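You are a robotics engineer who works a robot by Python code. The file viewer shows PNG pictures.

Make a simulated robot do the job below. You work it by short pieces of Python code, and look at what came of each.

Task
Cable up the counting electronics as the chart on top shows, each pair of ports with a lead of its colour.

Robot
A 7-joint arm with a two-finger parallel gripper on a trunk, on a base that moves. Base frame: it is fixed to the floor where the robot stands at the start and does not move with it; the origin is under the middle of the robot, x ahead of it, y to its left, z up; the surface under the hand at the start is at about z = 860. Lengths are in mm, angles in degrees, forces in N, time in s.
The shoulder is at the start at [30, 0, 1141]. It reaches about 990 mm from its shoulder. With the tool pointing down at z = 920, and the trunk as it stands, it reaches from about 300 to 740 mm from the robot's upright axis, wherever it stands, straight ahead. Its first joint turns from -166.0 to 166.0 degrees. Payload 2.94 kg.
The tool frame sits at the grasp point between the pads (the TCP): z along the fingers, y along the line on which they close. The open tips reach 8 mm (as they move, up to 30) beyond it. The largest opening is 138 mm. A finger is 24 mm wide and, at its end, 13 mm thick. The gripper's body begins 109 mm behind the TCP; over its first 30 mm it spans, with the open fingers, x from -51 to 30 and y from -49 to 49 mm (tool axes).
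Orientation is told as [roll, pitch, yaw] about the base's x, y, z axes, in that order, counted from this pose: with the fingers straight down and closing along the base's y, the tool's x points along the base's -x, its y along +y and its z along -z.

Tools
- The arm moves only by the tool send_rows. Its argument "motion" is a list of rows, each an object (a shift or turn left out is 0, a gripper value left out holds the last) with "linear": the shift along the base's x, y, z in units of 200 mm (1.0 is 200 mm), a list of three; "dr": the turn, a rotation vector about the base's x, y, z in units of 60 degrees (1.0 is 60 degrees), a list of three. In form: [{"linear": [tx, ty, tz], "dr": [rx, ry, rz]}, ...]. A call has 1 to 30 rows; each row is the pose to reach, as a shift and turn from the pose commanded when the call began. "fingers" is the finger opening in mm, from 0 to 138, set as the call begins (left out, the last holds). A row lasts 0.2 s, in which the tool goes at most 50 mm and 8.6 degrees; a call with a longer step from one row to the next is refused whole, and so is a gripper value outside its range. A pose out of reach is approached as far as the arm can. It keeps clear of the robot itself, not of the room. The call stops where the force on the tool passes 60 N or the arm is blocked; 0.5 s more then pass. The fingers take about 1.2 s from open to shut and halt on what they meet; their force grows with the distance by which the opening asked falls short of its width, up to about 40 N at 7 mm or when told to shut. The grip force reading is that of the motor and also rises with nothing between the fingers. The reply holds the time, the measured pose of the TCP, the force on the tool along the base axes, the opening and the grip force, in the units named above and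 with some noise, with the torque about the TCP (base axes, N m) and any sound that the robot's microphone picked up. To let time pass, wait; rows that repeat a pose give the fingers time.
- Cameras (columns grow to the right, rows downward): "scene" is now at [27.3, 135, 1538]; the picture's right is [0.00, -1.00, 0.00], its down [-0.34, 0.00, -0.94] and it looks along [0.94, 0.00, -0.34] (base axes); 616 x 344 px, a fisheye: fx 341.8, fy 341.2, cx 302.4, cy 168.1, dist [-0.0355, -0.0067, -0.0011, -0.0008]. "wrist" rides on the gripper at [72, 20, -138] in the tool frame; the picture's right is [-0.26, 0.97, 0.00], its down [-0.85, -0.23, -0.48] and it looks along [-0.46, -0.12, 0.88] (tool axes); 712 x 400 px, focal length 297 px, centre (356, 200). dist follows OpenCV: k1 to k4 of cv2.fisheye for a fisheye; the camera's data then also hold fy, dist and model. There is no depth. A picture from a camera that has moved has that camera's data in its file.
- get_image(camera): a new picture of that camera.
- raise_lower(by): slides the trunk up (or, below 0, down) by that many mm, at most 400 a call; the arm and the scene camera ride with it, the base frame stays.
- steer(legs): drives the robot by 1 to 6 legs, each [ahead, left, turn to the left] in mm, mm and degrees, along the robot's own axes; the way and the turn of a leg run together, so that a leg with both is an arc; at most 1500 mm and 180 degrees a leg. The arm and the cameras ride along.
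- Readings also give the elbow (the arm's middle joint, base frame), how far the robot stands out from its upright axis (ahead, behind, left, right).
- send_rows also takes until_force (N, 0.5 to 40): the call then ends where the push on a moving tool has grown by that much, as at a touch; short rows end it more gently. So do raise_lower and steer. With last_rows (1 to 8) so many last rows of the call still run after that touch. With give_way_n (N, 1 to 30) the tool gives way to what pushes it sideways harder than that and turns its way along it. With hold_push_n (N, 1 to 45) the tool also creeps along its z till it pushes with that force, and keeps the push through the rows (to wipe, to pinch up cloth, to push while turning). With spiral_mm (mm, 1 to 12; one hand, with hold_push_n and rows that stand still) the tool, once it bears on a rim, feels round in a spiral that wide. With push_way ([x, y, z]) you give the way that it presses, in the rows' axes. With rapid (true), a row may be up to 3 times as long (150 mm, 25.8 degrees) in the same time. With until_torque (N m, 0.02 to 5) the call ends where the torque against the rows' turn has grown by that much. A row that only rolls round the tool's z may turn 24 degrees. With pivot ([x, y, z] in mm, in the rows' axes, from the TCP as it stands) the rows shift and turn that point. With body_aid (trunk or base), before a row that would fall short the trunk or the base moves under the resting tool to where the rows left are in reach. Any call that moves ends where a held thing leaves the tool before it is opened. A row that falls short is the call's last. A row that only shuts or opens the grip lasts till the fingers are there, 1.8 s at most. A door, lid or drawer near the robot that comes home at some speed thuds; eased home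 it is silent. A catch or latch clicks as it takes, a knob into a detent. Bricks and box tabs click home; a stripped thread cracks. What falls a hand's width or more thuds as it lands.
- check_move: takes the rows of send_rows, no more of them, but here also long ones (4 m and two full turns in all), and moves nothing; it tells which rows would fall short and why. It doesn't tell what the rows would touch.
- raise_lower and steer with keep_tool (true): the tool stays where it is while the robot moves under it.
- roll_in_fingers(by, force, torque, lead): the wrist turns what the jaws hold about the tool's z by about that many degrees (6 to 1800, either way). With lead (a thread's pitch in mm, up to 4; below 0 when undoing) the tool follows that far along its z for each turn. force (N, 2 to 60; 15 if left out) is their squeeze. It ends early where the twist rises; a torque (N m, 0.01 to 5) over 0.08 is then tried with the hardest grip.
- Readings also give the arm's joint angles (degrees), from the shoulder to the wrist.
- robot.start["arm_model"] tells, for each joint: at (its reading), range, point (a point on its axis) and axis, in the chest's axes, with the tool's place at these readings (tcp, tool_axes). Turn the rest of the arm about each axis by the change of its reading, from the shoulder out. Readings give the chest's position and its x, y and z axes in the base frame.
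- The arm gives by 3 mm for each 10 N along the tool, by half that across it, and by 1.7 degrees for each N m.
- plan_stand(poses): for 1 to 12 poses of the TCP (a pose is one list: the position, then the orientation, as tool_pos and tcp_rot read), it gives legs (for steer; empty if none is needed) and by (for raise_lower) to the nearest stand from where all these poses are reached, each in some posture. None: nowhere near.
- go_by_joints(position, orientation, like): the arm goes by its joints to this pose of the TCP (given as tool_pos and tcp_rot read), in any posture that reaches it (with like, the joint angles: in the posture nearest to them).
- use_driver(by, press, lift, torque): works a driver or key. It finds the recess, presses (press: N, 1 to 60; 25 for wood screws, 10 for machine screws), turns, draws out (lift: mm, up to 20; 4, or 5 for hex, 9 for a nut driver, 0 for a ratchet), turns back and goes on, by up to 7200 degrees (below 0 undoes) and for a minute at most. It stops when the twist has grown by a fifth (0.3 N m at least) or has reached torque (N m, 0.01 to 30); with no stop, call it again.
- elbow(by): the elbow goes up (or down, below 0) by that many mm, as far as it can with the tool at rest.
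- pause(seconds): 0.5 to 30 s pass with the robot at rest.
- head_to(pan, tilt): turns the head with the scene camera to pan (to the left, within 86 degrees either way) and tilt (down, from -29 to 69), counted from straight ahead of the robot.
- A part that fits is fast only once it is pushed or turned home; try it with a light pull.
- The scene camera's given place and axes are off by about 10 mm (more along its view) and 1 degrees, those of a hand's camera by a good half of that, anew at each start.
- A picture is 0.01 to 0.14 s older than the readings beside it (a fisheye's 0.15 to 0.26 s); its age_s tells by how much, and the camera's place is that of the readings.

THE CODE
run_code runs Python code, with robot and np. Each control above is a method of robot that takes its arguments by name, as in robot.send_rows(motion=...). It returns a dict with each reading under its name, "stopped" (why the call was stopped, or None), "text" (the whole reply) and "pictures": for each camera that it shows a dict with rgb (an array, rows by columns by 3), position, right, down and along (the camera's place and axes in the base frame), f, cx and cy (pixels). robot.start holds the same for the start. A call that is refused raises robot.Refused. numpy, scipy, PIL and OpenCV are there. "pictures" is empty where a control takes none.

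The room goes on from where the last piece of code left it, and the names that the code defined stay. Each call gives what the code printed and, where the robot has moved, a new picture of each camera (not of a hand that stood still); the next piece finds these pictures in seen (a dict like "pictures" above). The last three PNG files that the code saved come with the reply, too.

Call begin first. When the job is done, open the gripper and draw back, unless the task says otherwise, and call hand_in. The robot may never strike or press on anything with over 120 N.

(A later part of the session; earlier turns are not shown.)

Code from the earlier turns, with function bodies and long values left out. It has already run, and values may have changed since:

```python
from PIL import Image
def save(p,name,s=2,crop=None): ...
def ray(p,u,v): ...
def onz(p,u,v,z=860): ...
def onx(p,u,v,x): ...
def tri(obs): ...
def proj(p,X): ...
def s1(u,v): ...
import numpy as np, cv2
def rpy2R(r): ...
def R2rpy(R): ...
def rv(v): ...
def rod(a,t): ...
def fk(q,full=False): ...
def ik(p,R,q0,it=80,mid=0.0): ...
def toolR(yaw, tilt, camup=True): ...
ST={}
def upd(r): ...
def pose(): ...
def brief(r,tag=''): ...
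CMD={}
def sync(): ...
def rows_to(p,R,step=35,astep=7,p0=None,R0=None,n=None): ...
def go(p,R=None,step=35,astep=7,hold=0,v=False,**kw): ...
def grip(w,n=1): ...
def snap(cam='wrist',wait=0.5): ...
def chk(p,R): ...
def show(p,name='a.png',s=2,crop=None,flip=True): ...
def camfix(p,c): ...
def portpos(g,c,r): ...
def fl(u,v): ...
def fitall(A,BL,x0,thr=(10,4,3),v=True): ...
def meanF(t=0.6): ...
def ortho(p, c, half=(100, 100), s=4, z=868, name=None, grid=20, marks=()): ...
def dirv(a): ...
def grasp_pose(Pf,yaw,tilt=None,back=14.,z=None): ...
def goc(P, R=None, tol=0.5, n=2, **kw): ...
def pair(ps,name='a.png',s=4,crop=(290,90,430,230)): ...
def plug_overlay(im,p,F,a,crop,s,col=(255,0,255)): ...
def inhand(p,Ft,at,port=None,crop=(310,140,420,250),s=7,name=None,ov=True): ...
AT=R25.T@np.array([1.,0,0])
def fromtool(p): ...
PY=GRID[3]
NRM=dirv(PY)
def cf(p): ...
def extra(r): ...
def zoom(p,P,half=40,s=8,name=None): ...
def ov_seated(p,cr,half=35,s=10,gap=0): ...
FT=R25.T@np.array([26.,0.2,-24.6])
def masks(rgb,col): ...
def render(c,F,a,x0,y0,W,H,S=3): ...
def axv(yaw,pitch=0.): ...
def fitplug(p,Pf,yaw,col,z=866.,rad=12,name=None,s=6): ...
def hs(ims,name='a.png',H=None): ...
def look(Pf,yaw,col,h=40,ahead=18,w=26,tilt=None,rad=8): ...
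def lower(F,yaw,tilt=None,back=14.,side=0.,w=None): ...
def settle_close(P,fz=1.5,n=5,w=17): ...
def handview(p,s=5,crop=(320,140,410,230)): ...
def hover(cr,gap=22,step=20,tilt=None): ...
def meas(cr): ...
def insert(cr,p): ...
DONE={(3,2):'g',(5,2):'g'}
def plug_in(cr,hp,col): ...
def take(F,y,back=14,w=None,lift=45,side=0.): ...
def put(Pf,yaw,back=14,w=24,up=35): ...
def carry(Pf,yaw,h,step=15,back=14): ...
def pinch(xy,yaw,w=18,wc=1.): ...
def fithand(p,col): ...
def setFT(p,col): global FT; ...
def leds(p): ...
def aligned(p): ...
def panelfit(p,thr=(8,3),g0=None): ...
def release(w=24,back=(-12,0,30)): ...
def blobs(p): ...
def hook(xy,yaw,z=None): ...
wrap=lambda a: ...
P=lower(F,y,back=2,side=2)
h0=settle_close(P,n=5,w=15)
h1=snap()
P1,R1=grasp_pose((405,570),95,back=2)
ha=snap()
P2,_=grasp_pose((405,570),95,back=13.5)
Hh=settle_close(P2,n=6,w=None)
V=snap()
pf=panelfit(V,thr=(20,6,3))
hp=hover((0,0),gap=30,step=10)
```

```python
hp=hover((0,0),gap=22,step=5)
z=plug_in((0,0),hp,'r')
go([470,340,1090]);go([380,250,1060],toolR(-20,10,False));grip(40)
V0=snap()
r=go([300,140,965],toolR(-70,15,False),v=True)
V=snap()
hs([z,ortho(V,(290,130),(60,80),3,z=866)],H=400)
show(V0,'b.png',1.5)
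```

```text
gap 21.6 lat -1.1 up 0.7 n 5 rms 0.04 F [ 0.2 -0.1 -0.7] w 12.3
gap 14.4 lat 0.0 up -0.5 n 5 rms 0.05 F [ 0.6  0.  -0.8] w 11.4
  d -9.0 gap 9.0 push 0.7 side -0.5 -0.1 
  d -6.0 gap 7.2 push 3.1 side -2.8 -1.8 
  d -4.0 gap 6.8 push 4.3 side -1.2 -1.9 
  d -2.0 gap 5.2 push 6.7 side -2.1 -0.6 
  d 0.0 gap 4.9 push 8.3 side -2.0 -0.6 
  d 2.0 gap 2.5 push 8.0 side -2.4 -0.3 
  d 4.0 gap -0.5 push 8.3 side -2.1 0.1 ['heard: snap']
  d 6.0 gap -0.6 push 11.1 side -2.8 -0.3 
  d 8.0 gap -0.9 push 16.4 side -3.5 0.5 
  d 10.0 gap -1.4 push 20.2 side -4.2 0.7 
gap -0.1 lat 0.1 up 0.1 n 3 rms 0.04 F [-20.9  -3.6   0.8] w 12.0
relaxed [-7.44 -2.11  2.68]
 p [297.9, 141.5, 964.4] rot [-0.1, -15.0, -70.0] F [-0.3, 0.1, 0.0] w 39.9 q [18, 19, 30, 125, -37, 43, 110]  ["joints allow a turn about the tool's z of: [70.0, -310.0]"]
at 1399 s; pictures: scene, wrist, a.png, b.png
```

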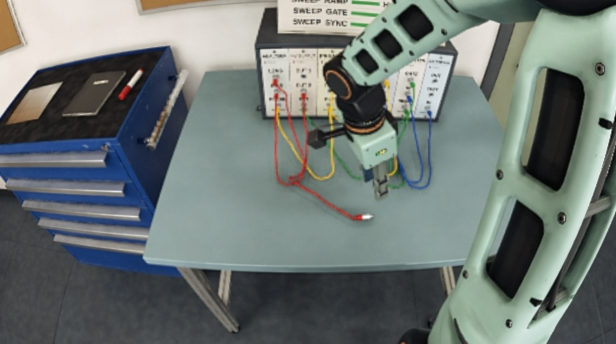

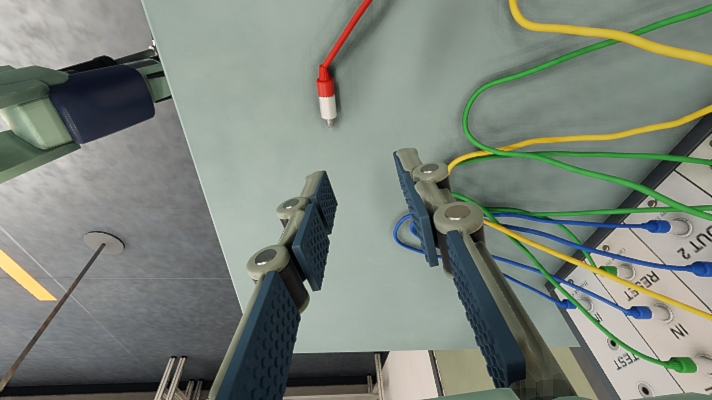

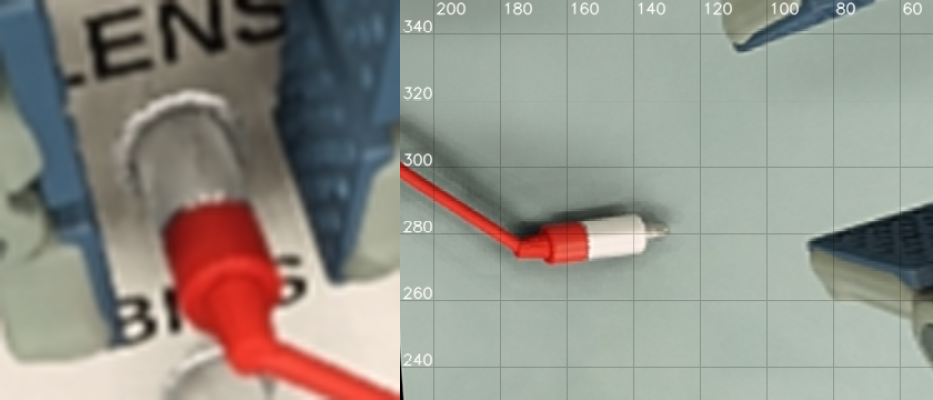

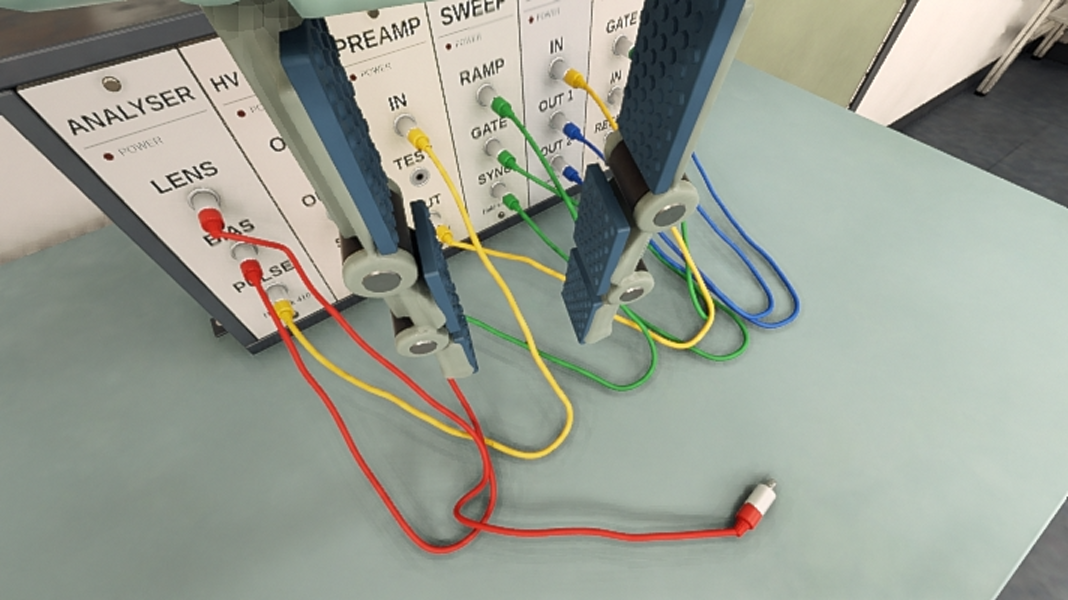

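```python
F,y,q,im,p=look((280,138),-83,'r',w=24,rad=4);assert q>0.65
print(ST['joint angles'])
Hh=take(F,y,back=15);setFT(Hh,'r');print(ST['joint angles'])
for Pw,yw in (([340,180,1000],-55),([420,230,1065],-20),([495,272,1060],PY)):
    r=go(Pw,toolR(yw,25,False),step=10,astep=5);assert not r['bad']
hp=hover((1,0),step=10);print(fithand(hp,'r')+1.5,ST['joint angles'])
hs([im,handview(Hh),handview(hp)],H=280)
```

```text
plug [280.32 138.68 866.  ] -84.3 0.82
[  4.2  25.5  24.8 126.  -49.6  48.8 141.7]
touch dz 0.8 dxy [1.51 0.5 ] True
closed dz -0.2 F [-0.13 -0.81  5.79] w 11.5
in-hand dx 2.75
[  1.9  25.2  24.8 124.6 -46.4  50.1 141.8]
gap 22.0 lat -0.5 up -0.3 n 4 rms 0.04 F [-0.5 -0.2  0.7] w 11.5
3.0 [ 12.7  40.1  40.2  86.  -47.   44.9  45.9]
at 1419 s; pictures: scene, wrist, a.png
```

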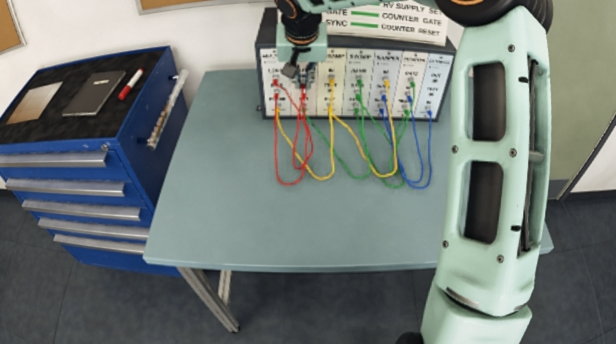

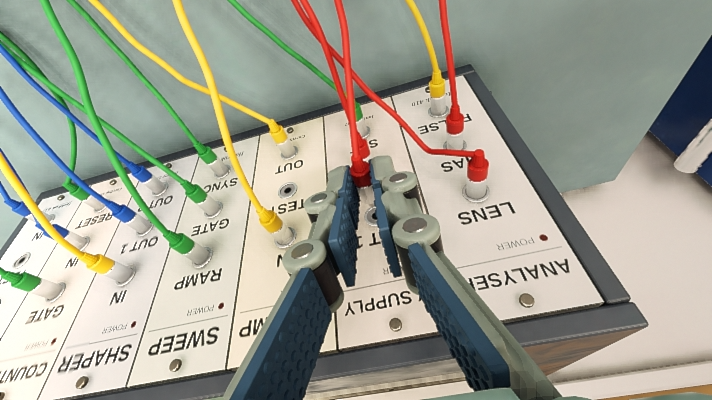

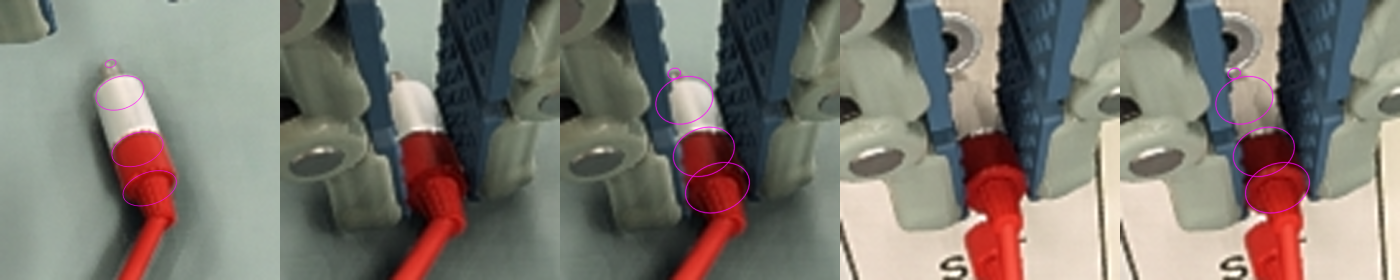

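```python
z=plug_in((1,0),hp,'r')
go([480,275,1090]);grip(138)
C=[]
for Pw,yw,t in (([470,300,1060],0,35),([470,140,1060],0,35),([470,0,1060],0,35)):
    r=go(Pw,toolR(yw,t,False),step=20);assert not r['bad'];C.append(snap())
Image.fromarray(np.vstack([cv2.resize(p['rgb'][60:400,130:600],None,fx=2,fy=2,interpolation=cv2.INTER_CUBIC)[::-1,::-1] for p in C[:2]])).save('a.png')
show(C[2],'b.png',2,(130,60,600,400))
print(len(DONE))
```

```text
gap 13.8 lat -0.6 up -0.2 n 3 rms 0.03 F [ 0.1  0.5 -0.9] w 11.5
  d -9.0 gap 9.3 push -0.0 side 0.1 0.3 
  d -6.0 gap 7.9 push 2.8 side -0.2 0.2 
  d -4.0 gap 6.4 push 4.4 side -0.0 0.6 
  d -2.0 gap 5.9 push 5.4 side -0.6 0.8 
  d 0.0 gap 3.7 push 8.4 side -0.9 2.5 
  d 2.0 gap 0.8 push 8.9 side -1.5 1.6 
  d 4.0 gap 0.3 push 8.2 side -1.4 1.8 ['heard: snap']
  d 6.0 gap -0.2 push 12.5 side -1.7 2.5 
  d 8.0 gap 0.2 push 16.2 side -3.4 3.0 
  d 10.0 gap 0.1 push 18.9 side -2.2 2.9 
gap -0.0 lat 0.1 up -0.2 n 3 rms 0.05 F [-18.5  -1.6   3.8] w 11.5
relaxed [-2.94 -1.77 -0.56]
18
at 1444 s; pictures: scene, wrist, a.png, b.png
```

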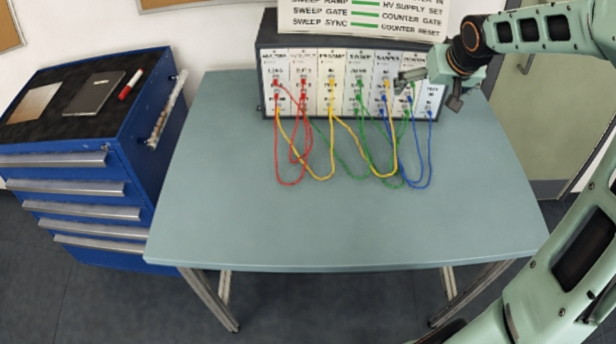

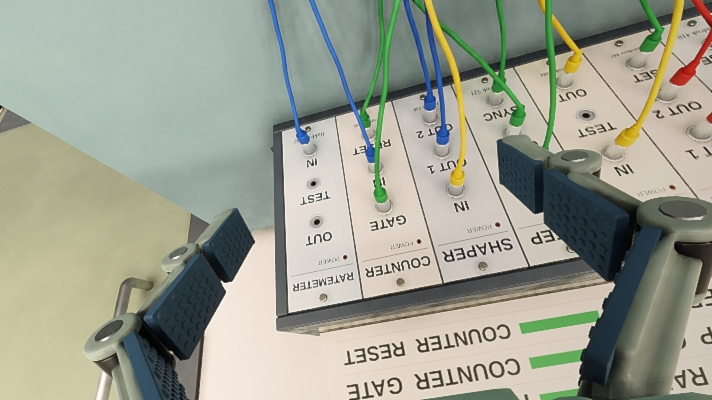

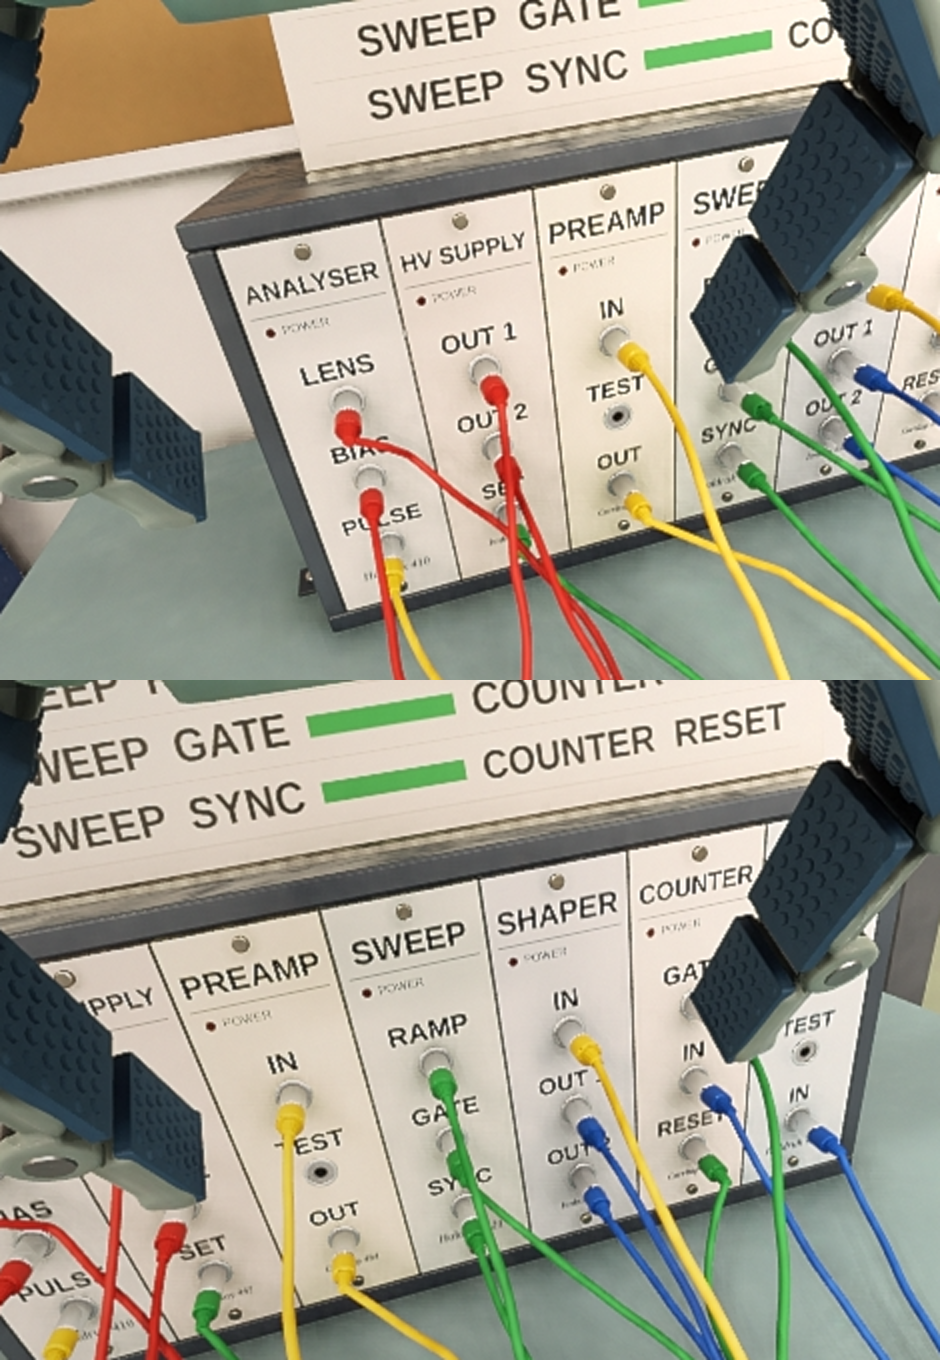

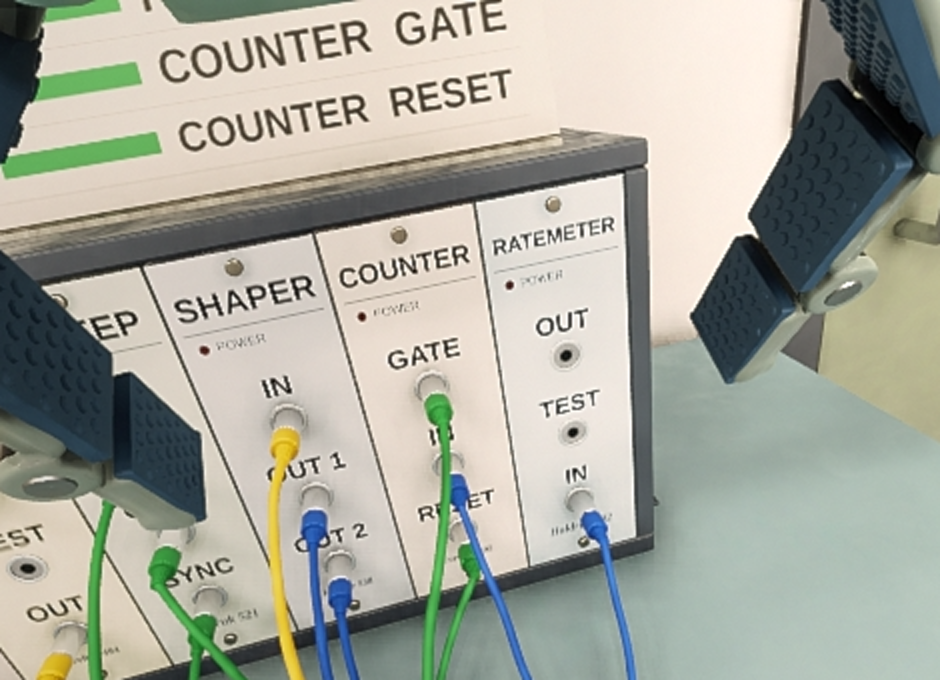

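```python
D=[]
grip(100)
for Pw,yw,t in (([470,-20,1050],45,22),([470,120,1050],45,22),([470,250,1050],45,22),([470,330,1050],-40,22),([470,200,1050],-40,22),([470,70,1050],-40,22)):
    r=go(Pw,toolR(yw,t,False),step=20);assert not r['bad'];D.append(snap())
out={cr:[] for cr in DONE};tiles={}
for p in D:
    pf=panelfit(p,thr=(10,3))
    if not pf or pf['n']<3: continue
    c=cf(p)
    for cr,col in DONE.items():
        Pp=pf['P'][cr];u,v=proj(c,Pp-NRM*18)[0];h=34
        if not(h<u<712-h and h<v<400-h) or (Pp-c['position'])@c['along']<50: continue
        x0,y0=int(u)-h,int(v)-h;rgb=p['rgb'][y0:y0+2*h,x0:x0+2*h];mc,ms=masks(rgb,col)
        ds=np.arange(-3,8.1,0.25);cs=[]
        for d in ds:
            rc,rs=render(c,Pp-NRM*d,NRM,x0,y0,2*h,2*h,S=3);cs.append(((rc*(1-2*mc)+rs*mc).sum(),rc.sum()))
        k=int(np.argmin([a for a,b in cs]));qv=-cs[k][0]/cs[k][1]
        if qv>0.55:
            out[cr].append(float(ds[k]))
            if cr not in tiles or qv*cs[k][1]>tiles[cr][0]:
                u2,v2=proj(c,Pp-NRM*12)[0];tiles[cr]=(qv*cs[k][1],cv2.resize(cv2.getRectSubPix(p['rgb'],(60,60),(float(u2),float(v2))),None,fx=3,fy=3,interpolation=cv2.INTER_CUBIC)[::-1,::-1])
for cr in sorted(out): print(cr,DONE[cr],out[cr])
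Image.fromarray(np.vstack([np.hstack([tiles[(c_,r_)][1] if (c_,r_) in tiles else np.zeros((180,180,3),np.uint8) for c_ in range(7)]) for r_ in range(3)])).save('a.png')
```

```text
(0, 0) r [1.25]
(0, 1) r []
(0, 2) y [1.75]
(1, 0) r [1.5]
(1, 1) r [1.0]
(1, 2) g [2.25]
(2, 0) y [0.75]
(2, 2) y [1.5]
(3, 0) g [1.5, 1.5]
(3, 1) g [1.75, 1.75]
(3, 2) g [1.75, 2.25]
(4, 0) y [0.75]
(4, 1) b [1.5]
(4, 2) b [2.0, 2.25]
(5, 0) g []
(5, 1) b []
(5, 2) g [1.5]
(6, 2) b []
at 1460 s; pictures: scene, wrist, a.png
```

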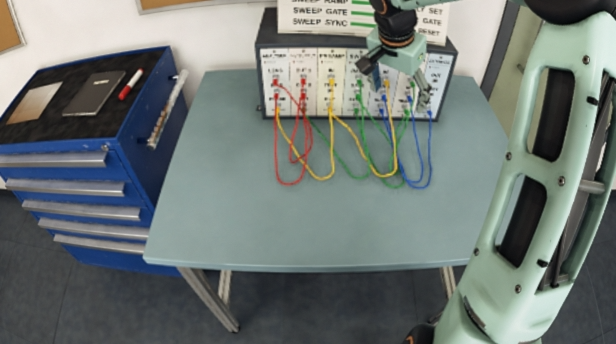

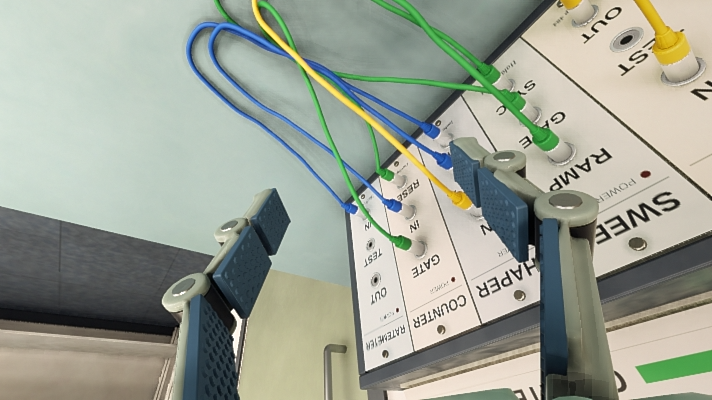

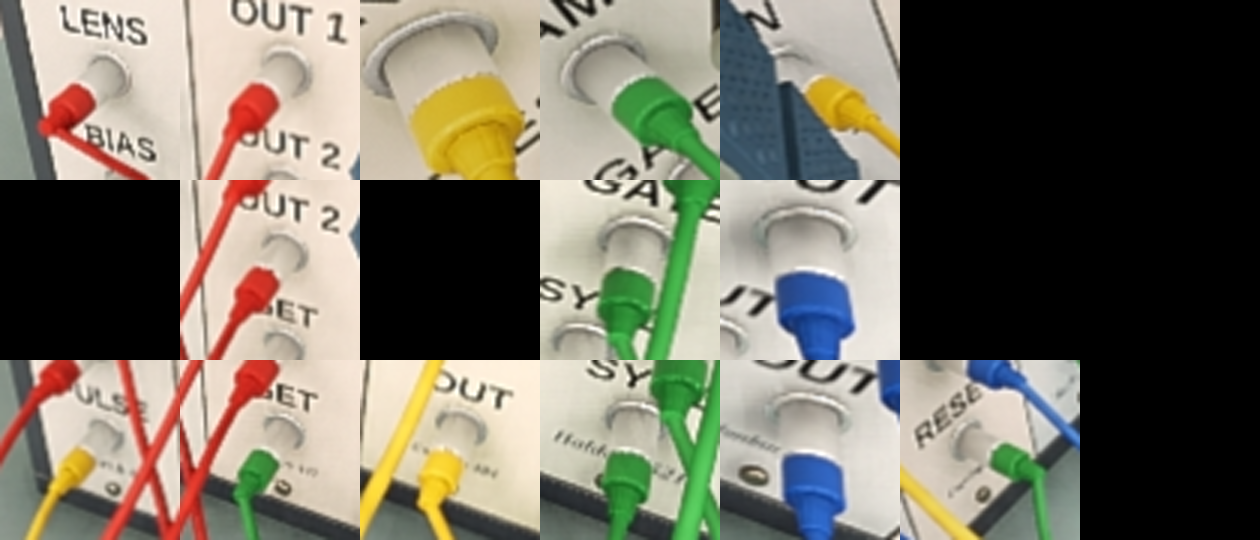

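```python
D2=[]
for Pw,yw,t in (([480,-70,1050],20,25),([480,-20,1050],-15,25),([480,370,1040],-15,25)):
    r=go(Pw,toolR(yw,t,False),step=20);assert not r['bad'];D2.append(snap())
tl={}
for p in D2:
    pf=panelfit(p,thr=(10,3))
    if not pf or pf['n']<3: continue
    c=cf(p)
    for cr in [(0,1),(5,0),(5,1),(6,2)]:
        col=DONE[cr];Pp=pf['P'][cr];u,v=proj(c,Pp-NRM*18)[0];h=30
        if not(h<u<712-h and h<v<400-h) or (Pp-c['position'])@c['along']<50: continue
        x0,y0=int(u)-h,int(v)-h;mc,ms=masks(p['rgb'][y0:y0+2*h,x0:x0+2*h],col)
        ds=np.arange(-3,8.1,0.25);cs=[]
        for d in ds:
            rc,rs=render(c,Pp-NRM*d,NRM,x0,y0,2*h,2*h,S=3);cs.append(((rc*(1-2*mc)+rs*mc).sum(),rc.sum()))
        k=int(np.argmin([a for a,b in cs]));qv=-cs[k][0]/cs[k][1];print(cr,ds[k],round(qv,2))
        if cr not in tl or qv>tl[cr][0]: tl[cr]=(qv,zoom(p,Pp-NRM*12,half=28,s=5))
hs([t[1] for t in tl.values()])
go([380,150,1130],toolR(0,10,False));grip(138)
r=go([270,-130,1200],toolR(0,0,False),v=True)
robot.head_to(pan=0,tilt=36);robot.pause(seconds=2)
```

```text
(5, 0) 2.0 0.53
(5, 1) 1.0 0.52
(6, 2) 2.75 0.62
(5, 0) 2.0 0.58
(5, 1) 2.75 -0.37
(6, 2) 2.25 0.6
 p [268.3, -128.5, 1201.0] rot [0.2, 0.2, 0.3] F [-1.1, 0.8, 0.6] w 137.9 q [74, 16, 46, 86, -12, 83, -27]  ["joints allow a turn about the tool's z of: [200.0, -180.0]"]
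at 1478 s; pictures: scene, wrist, a.png
```

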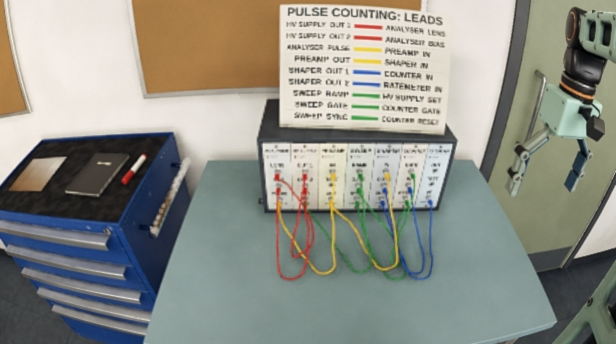

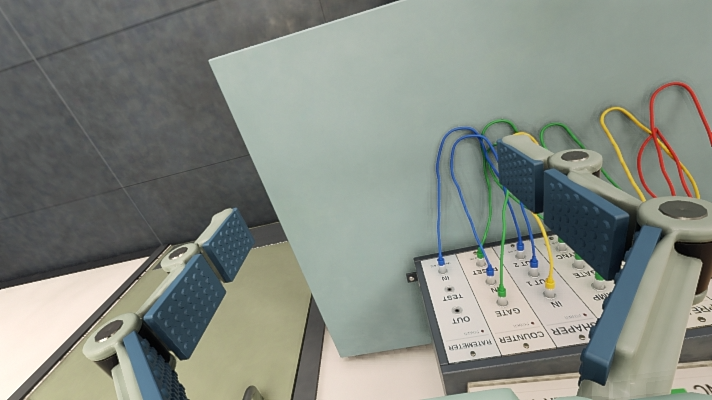

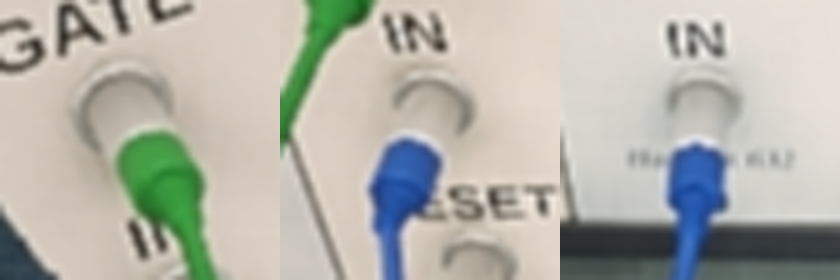

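Request:
hand_in()

```text
Handed in.
```

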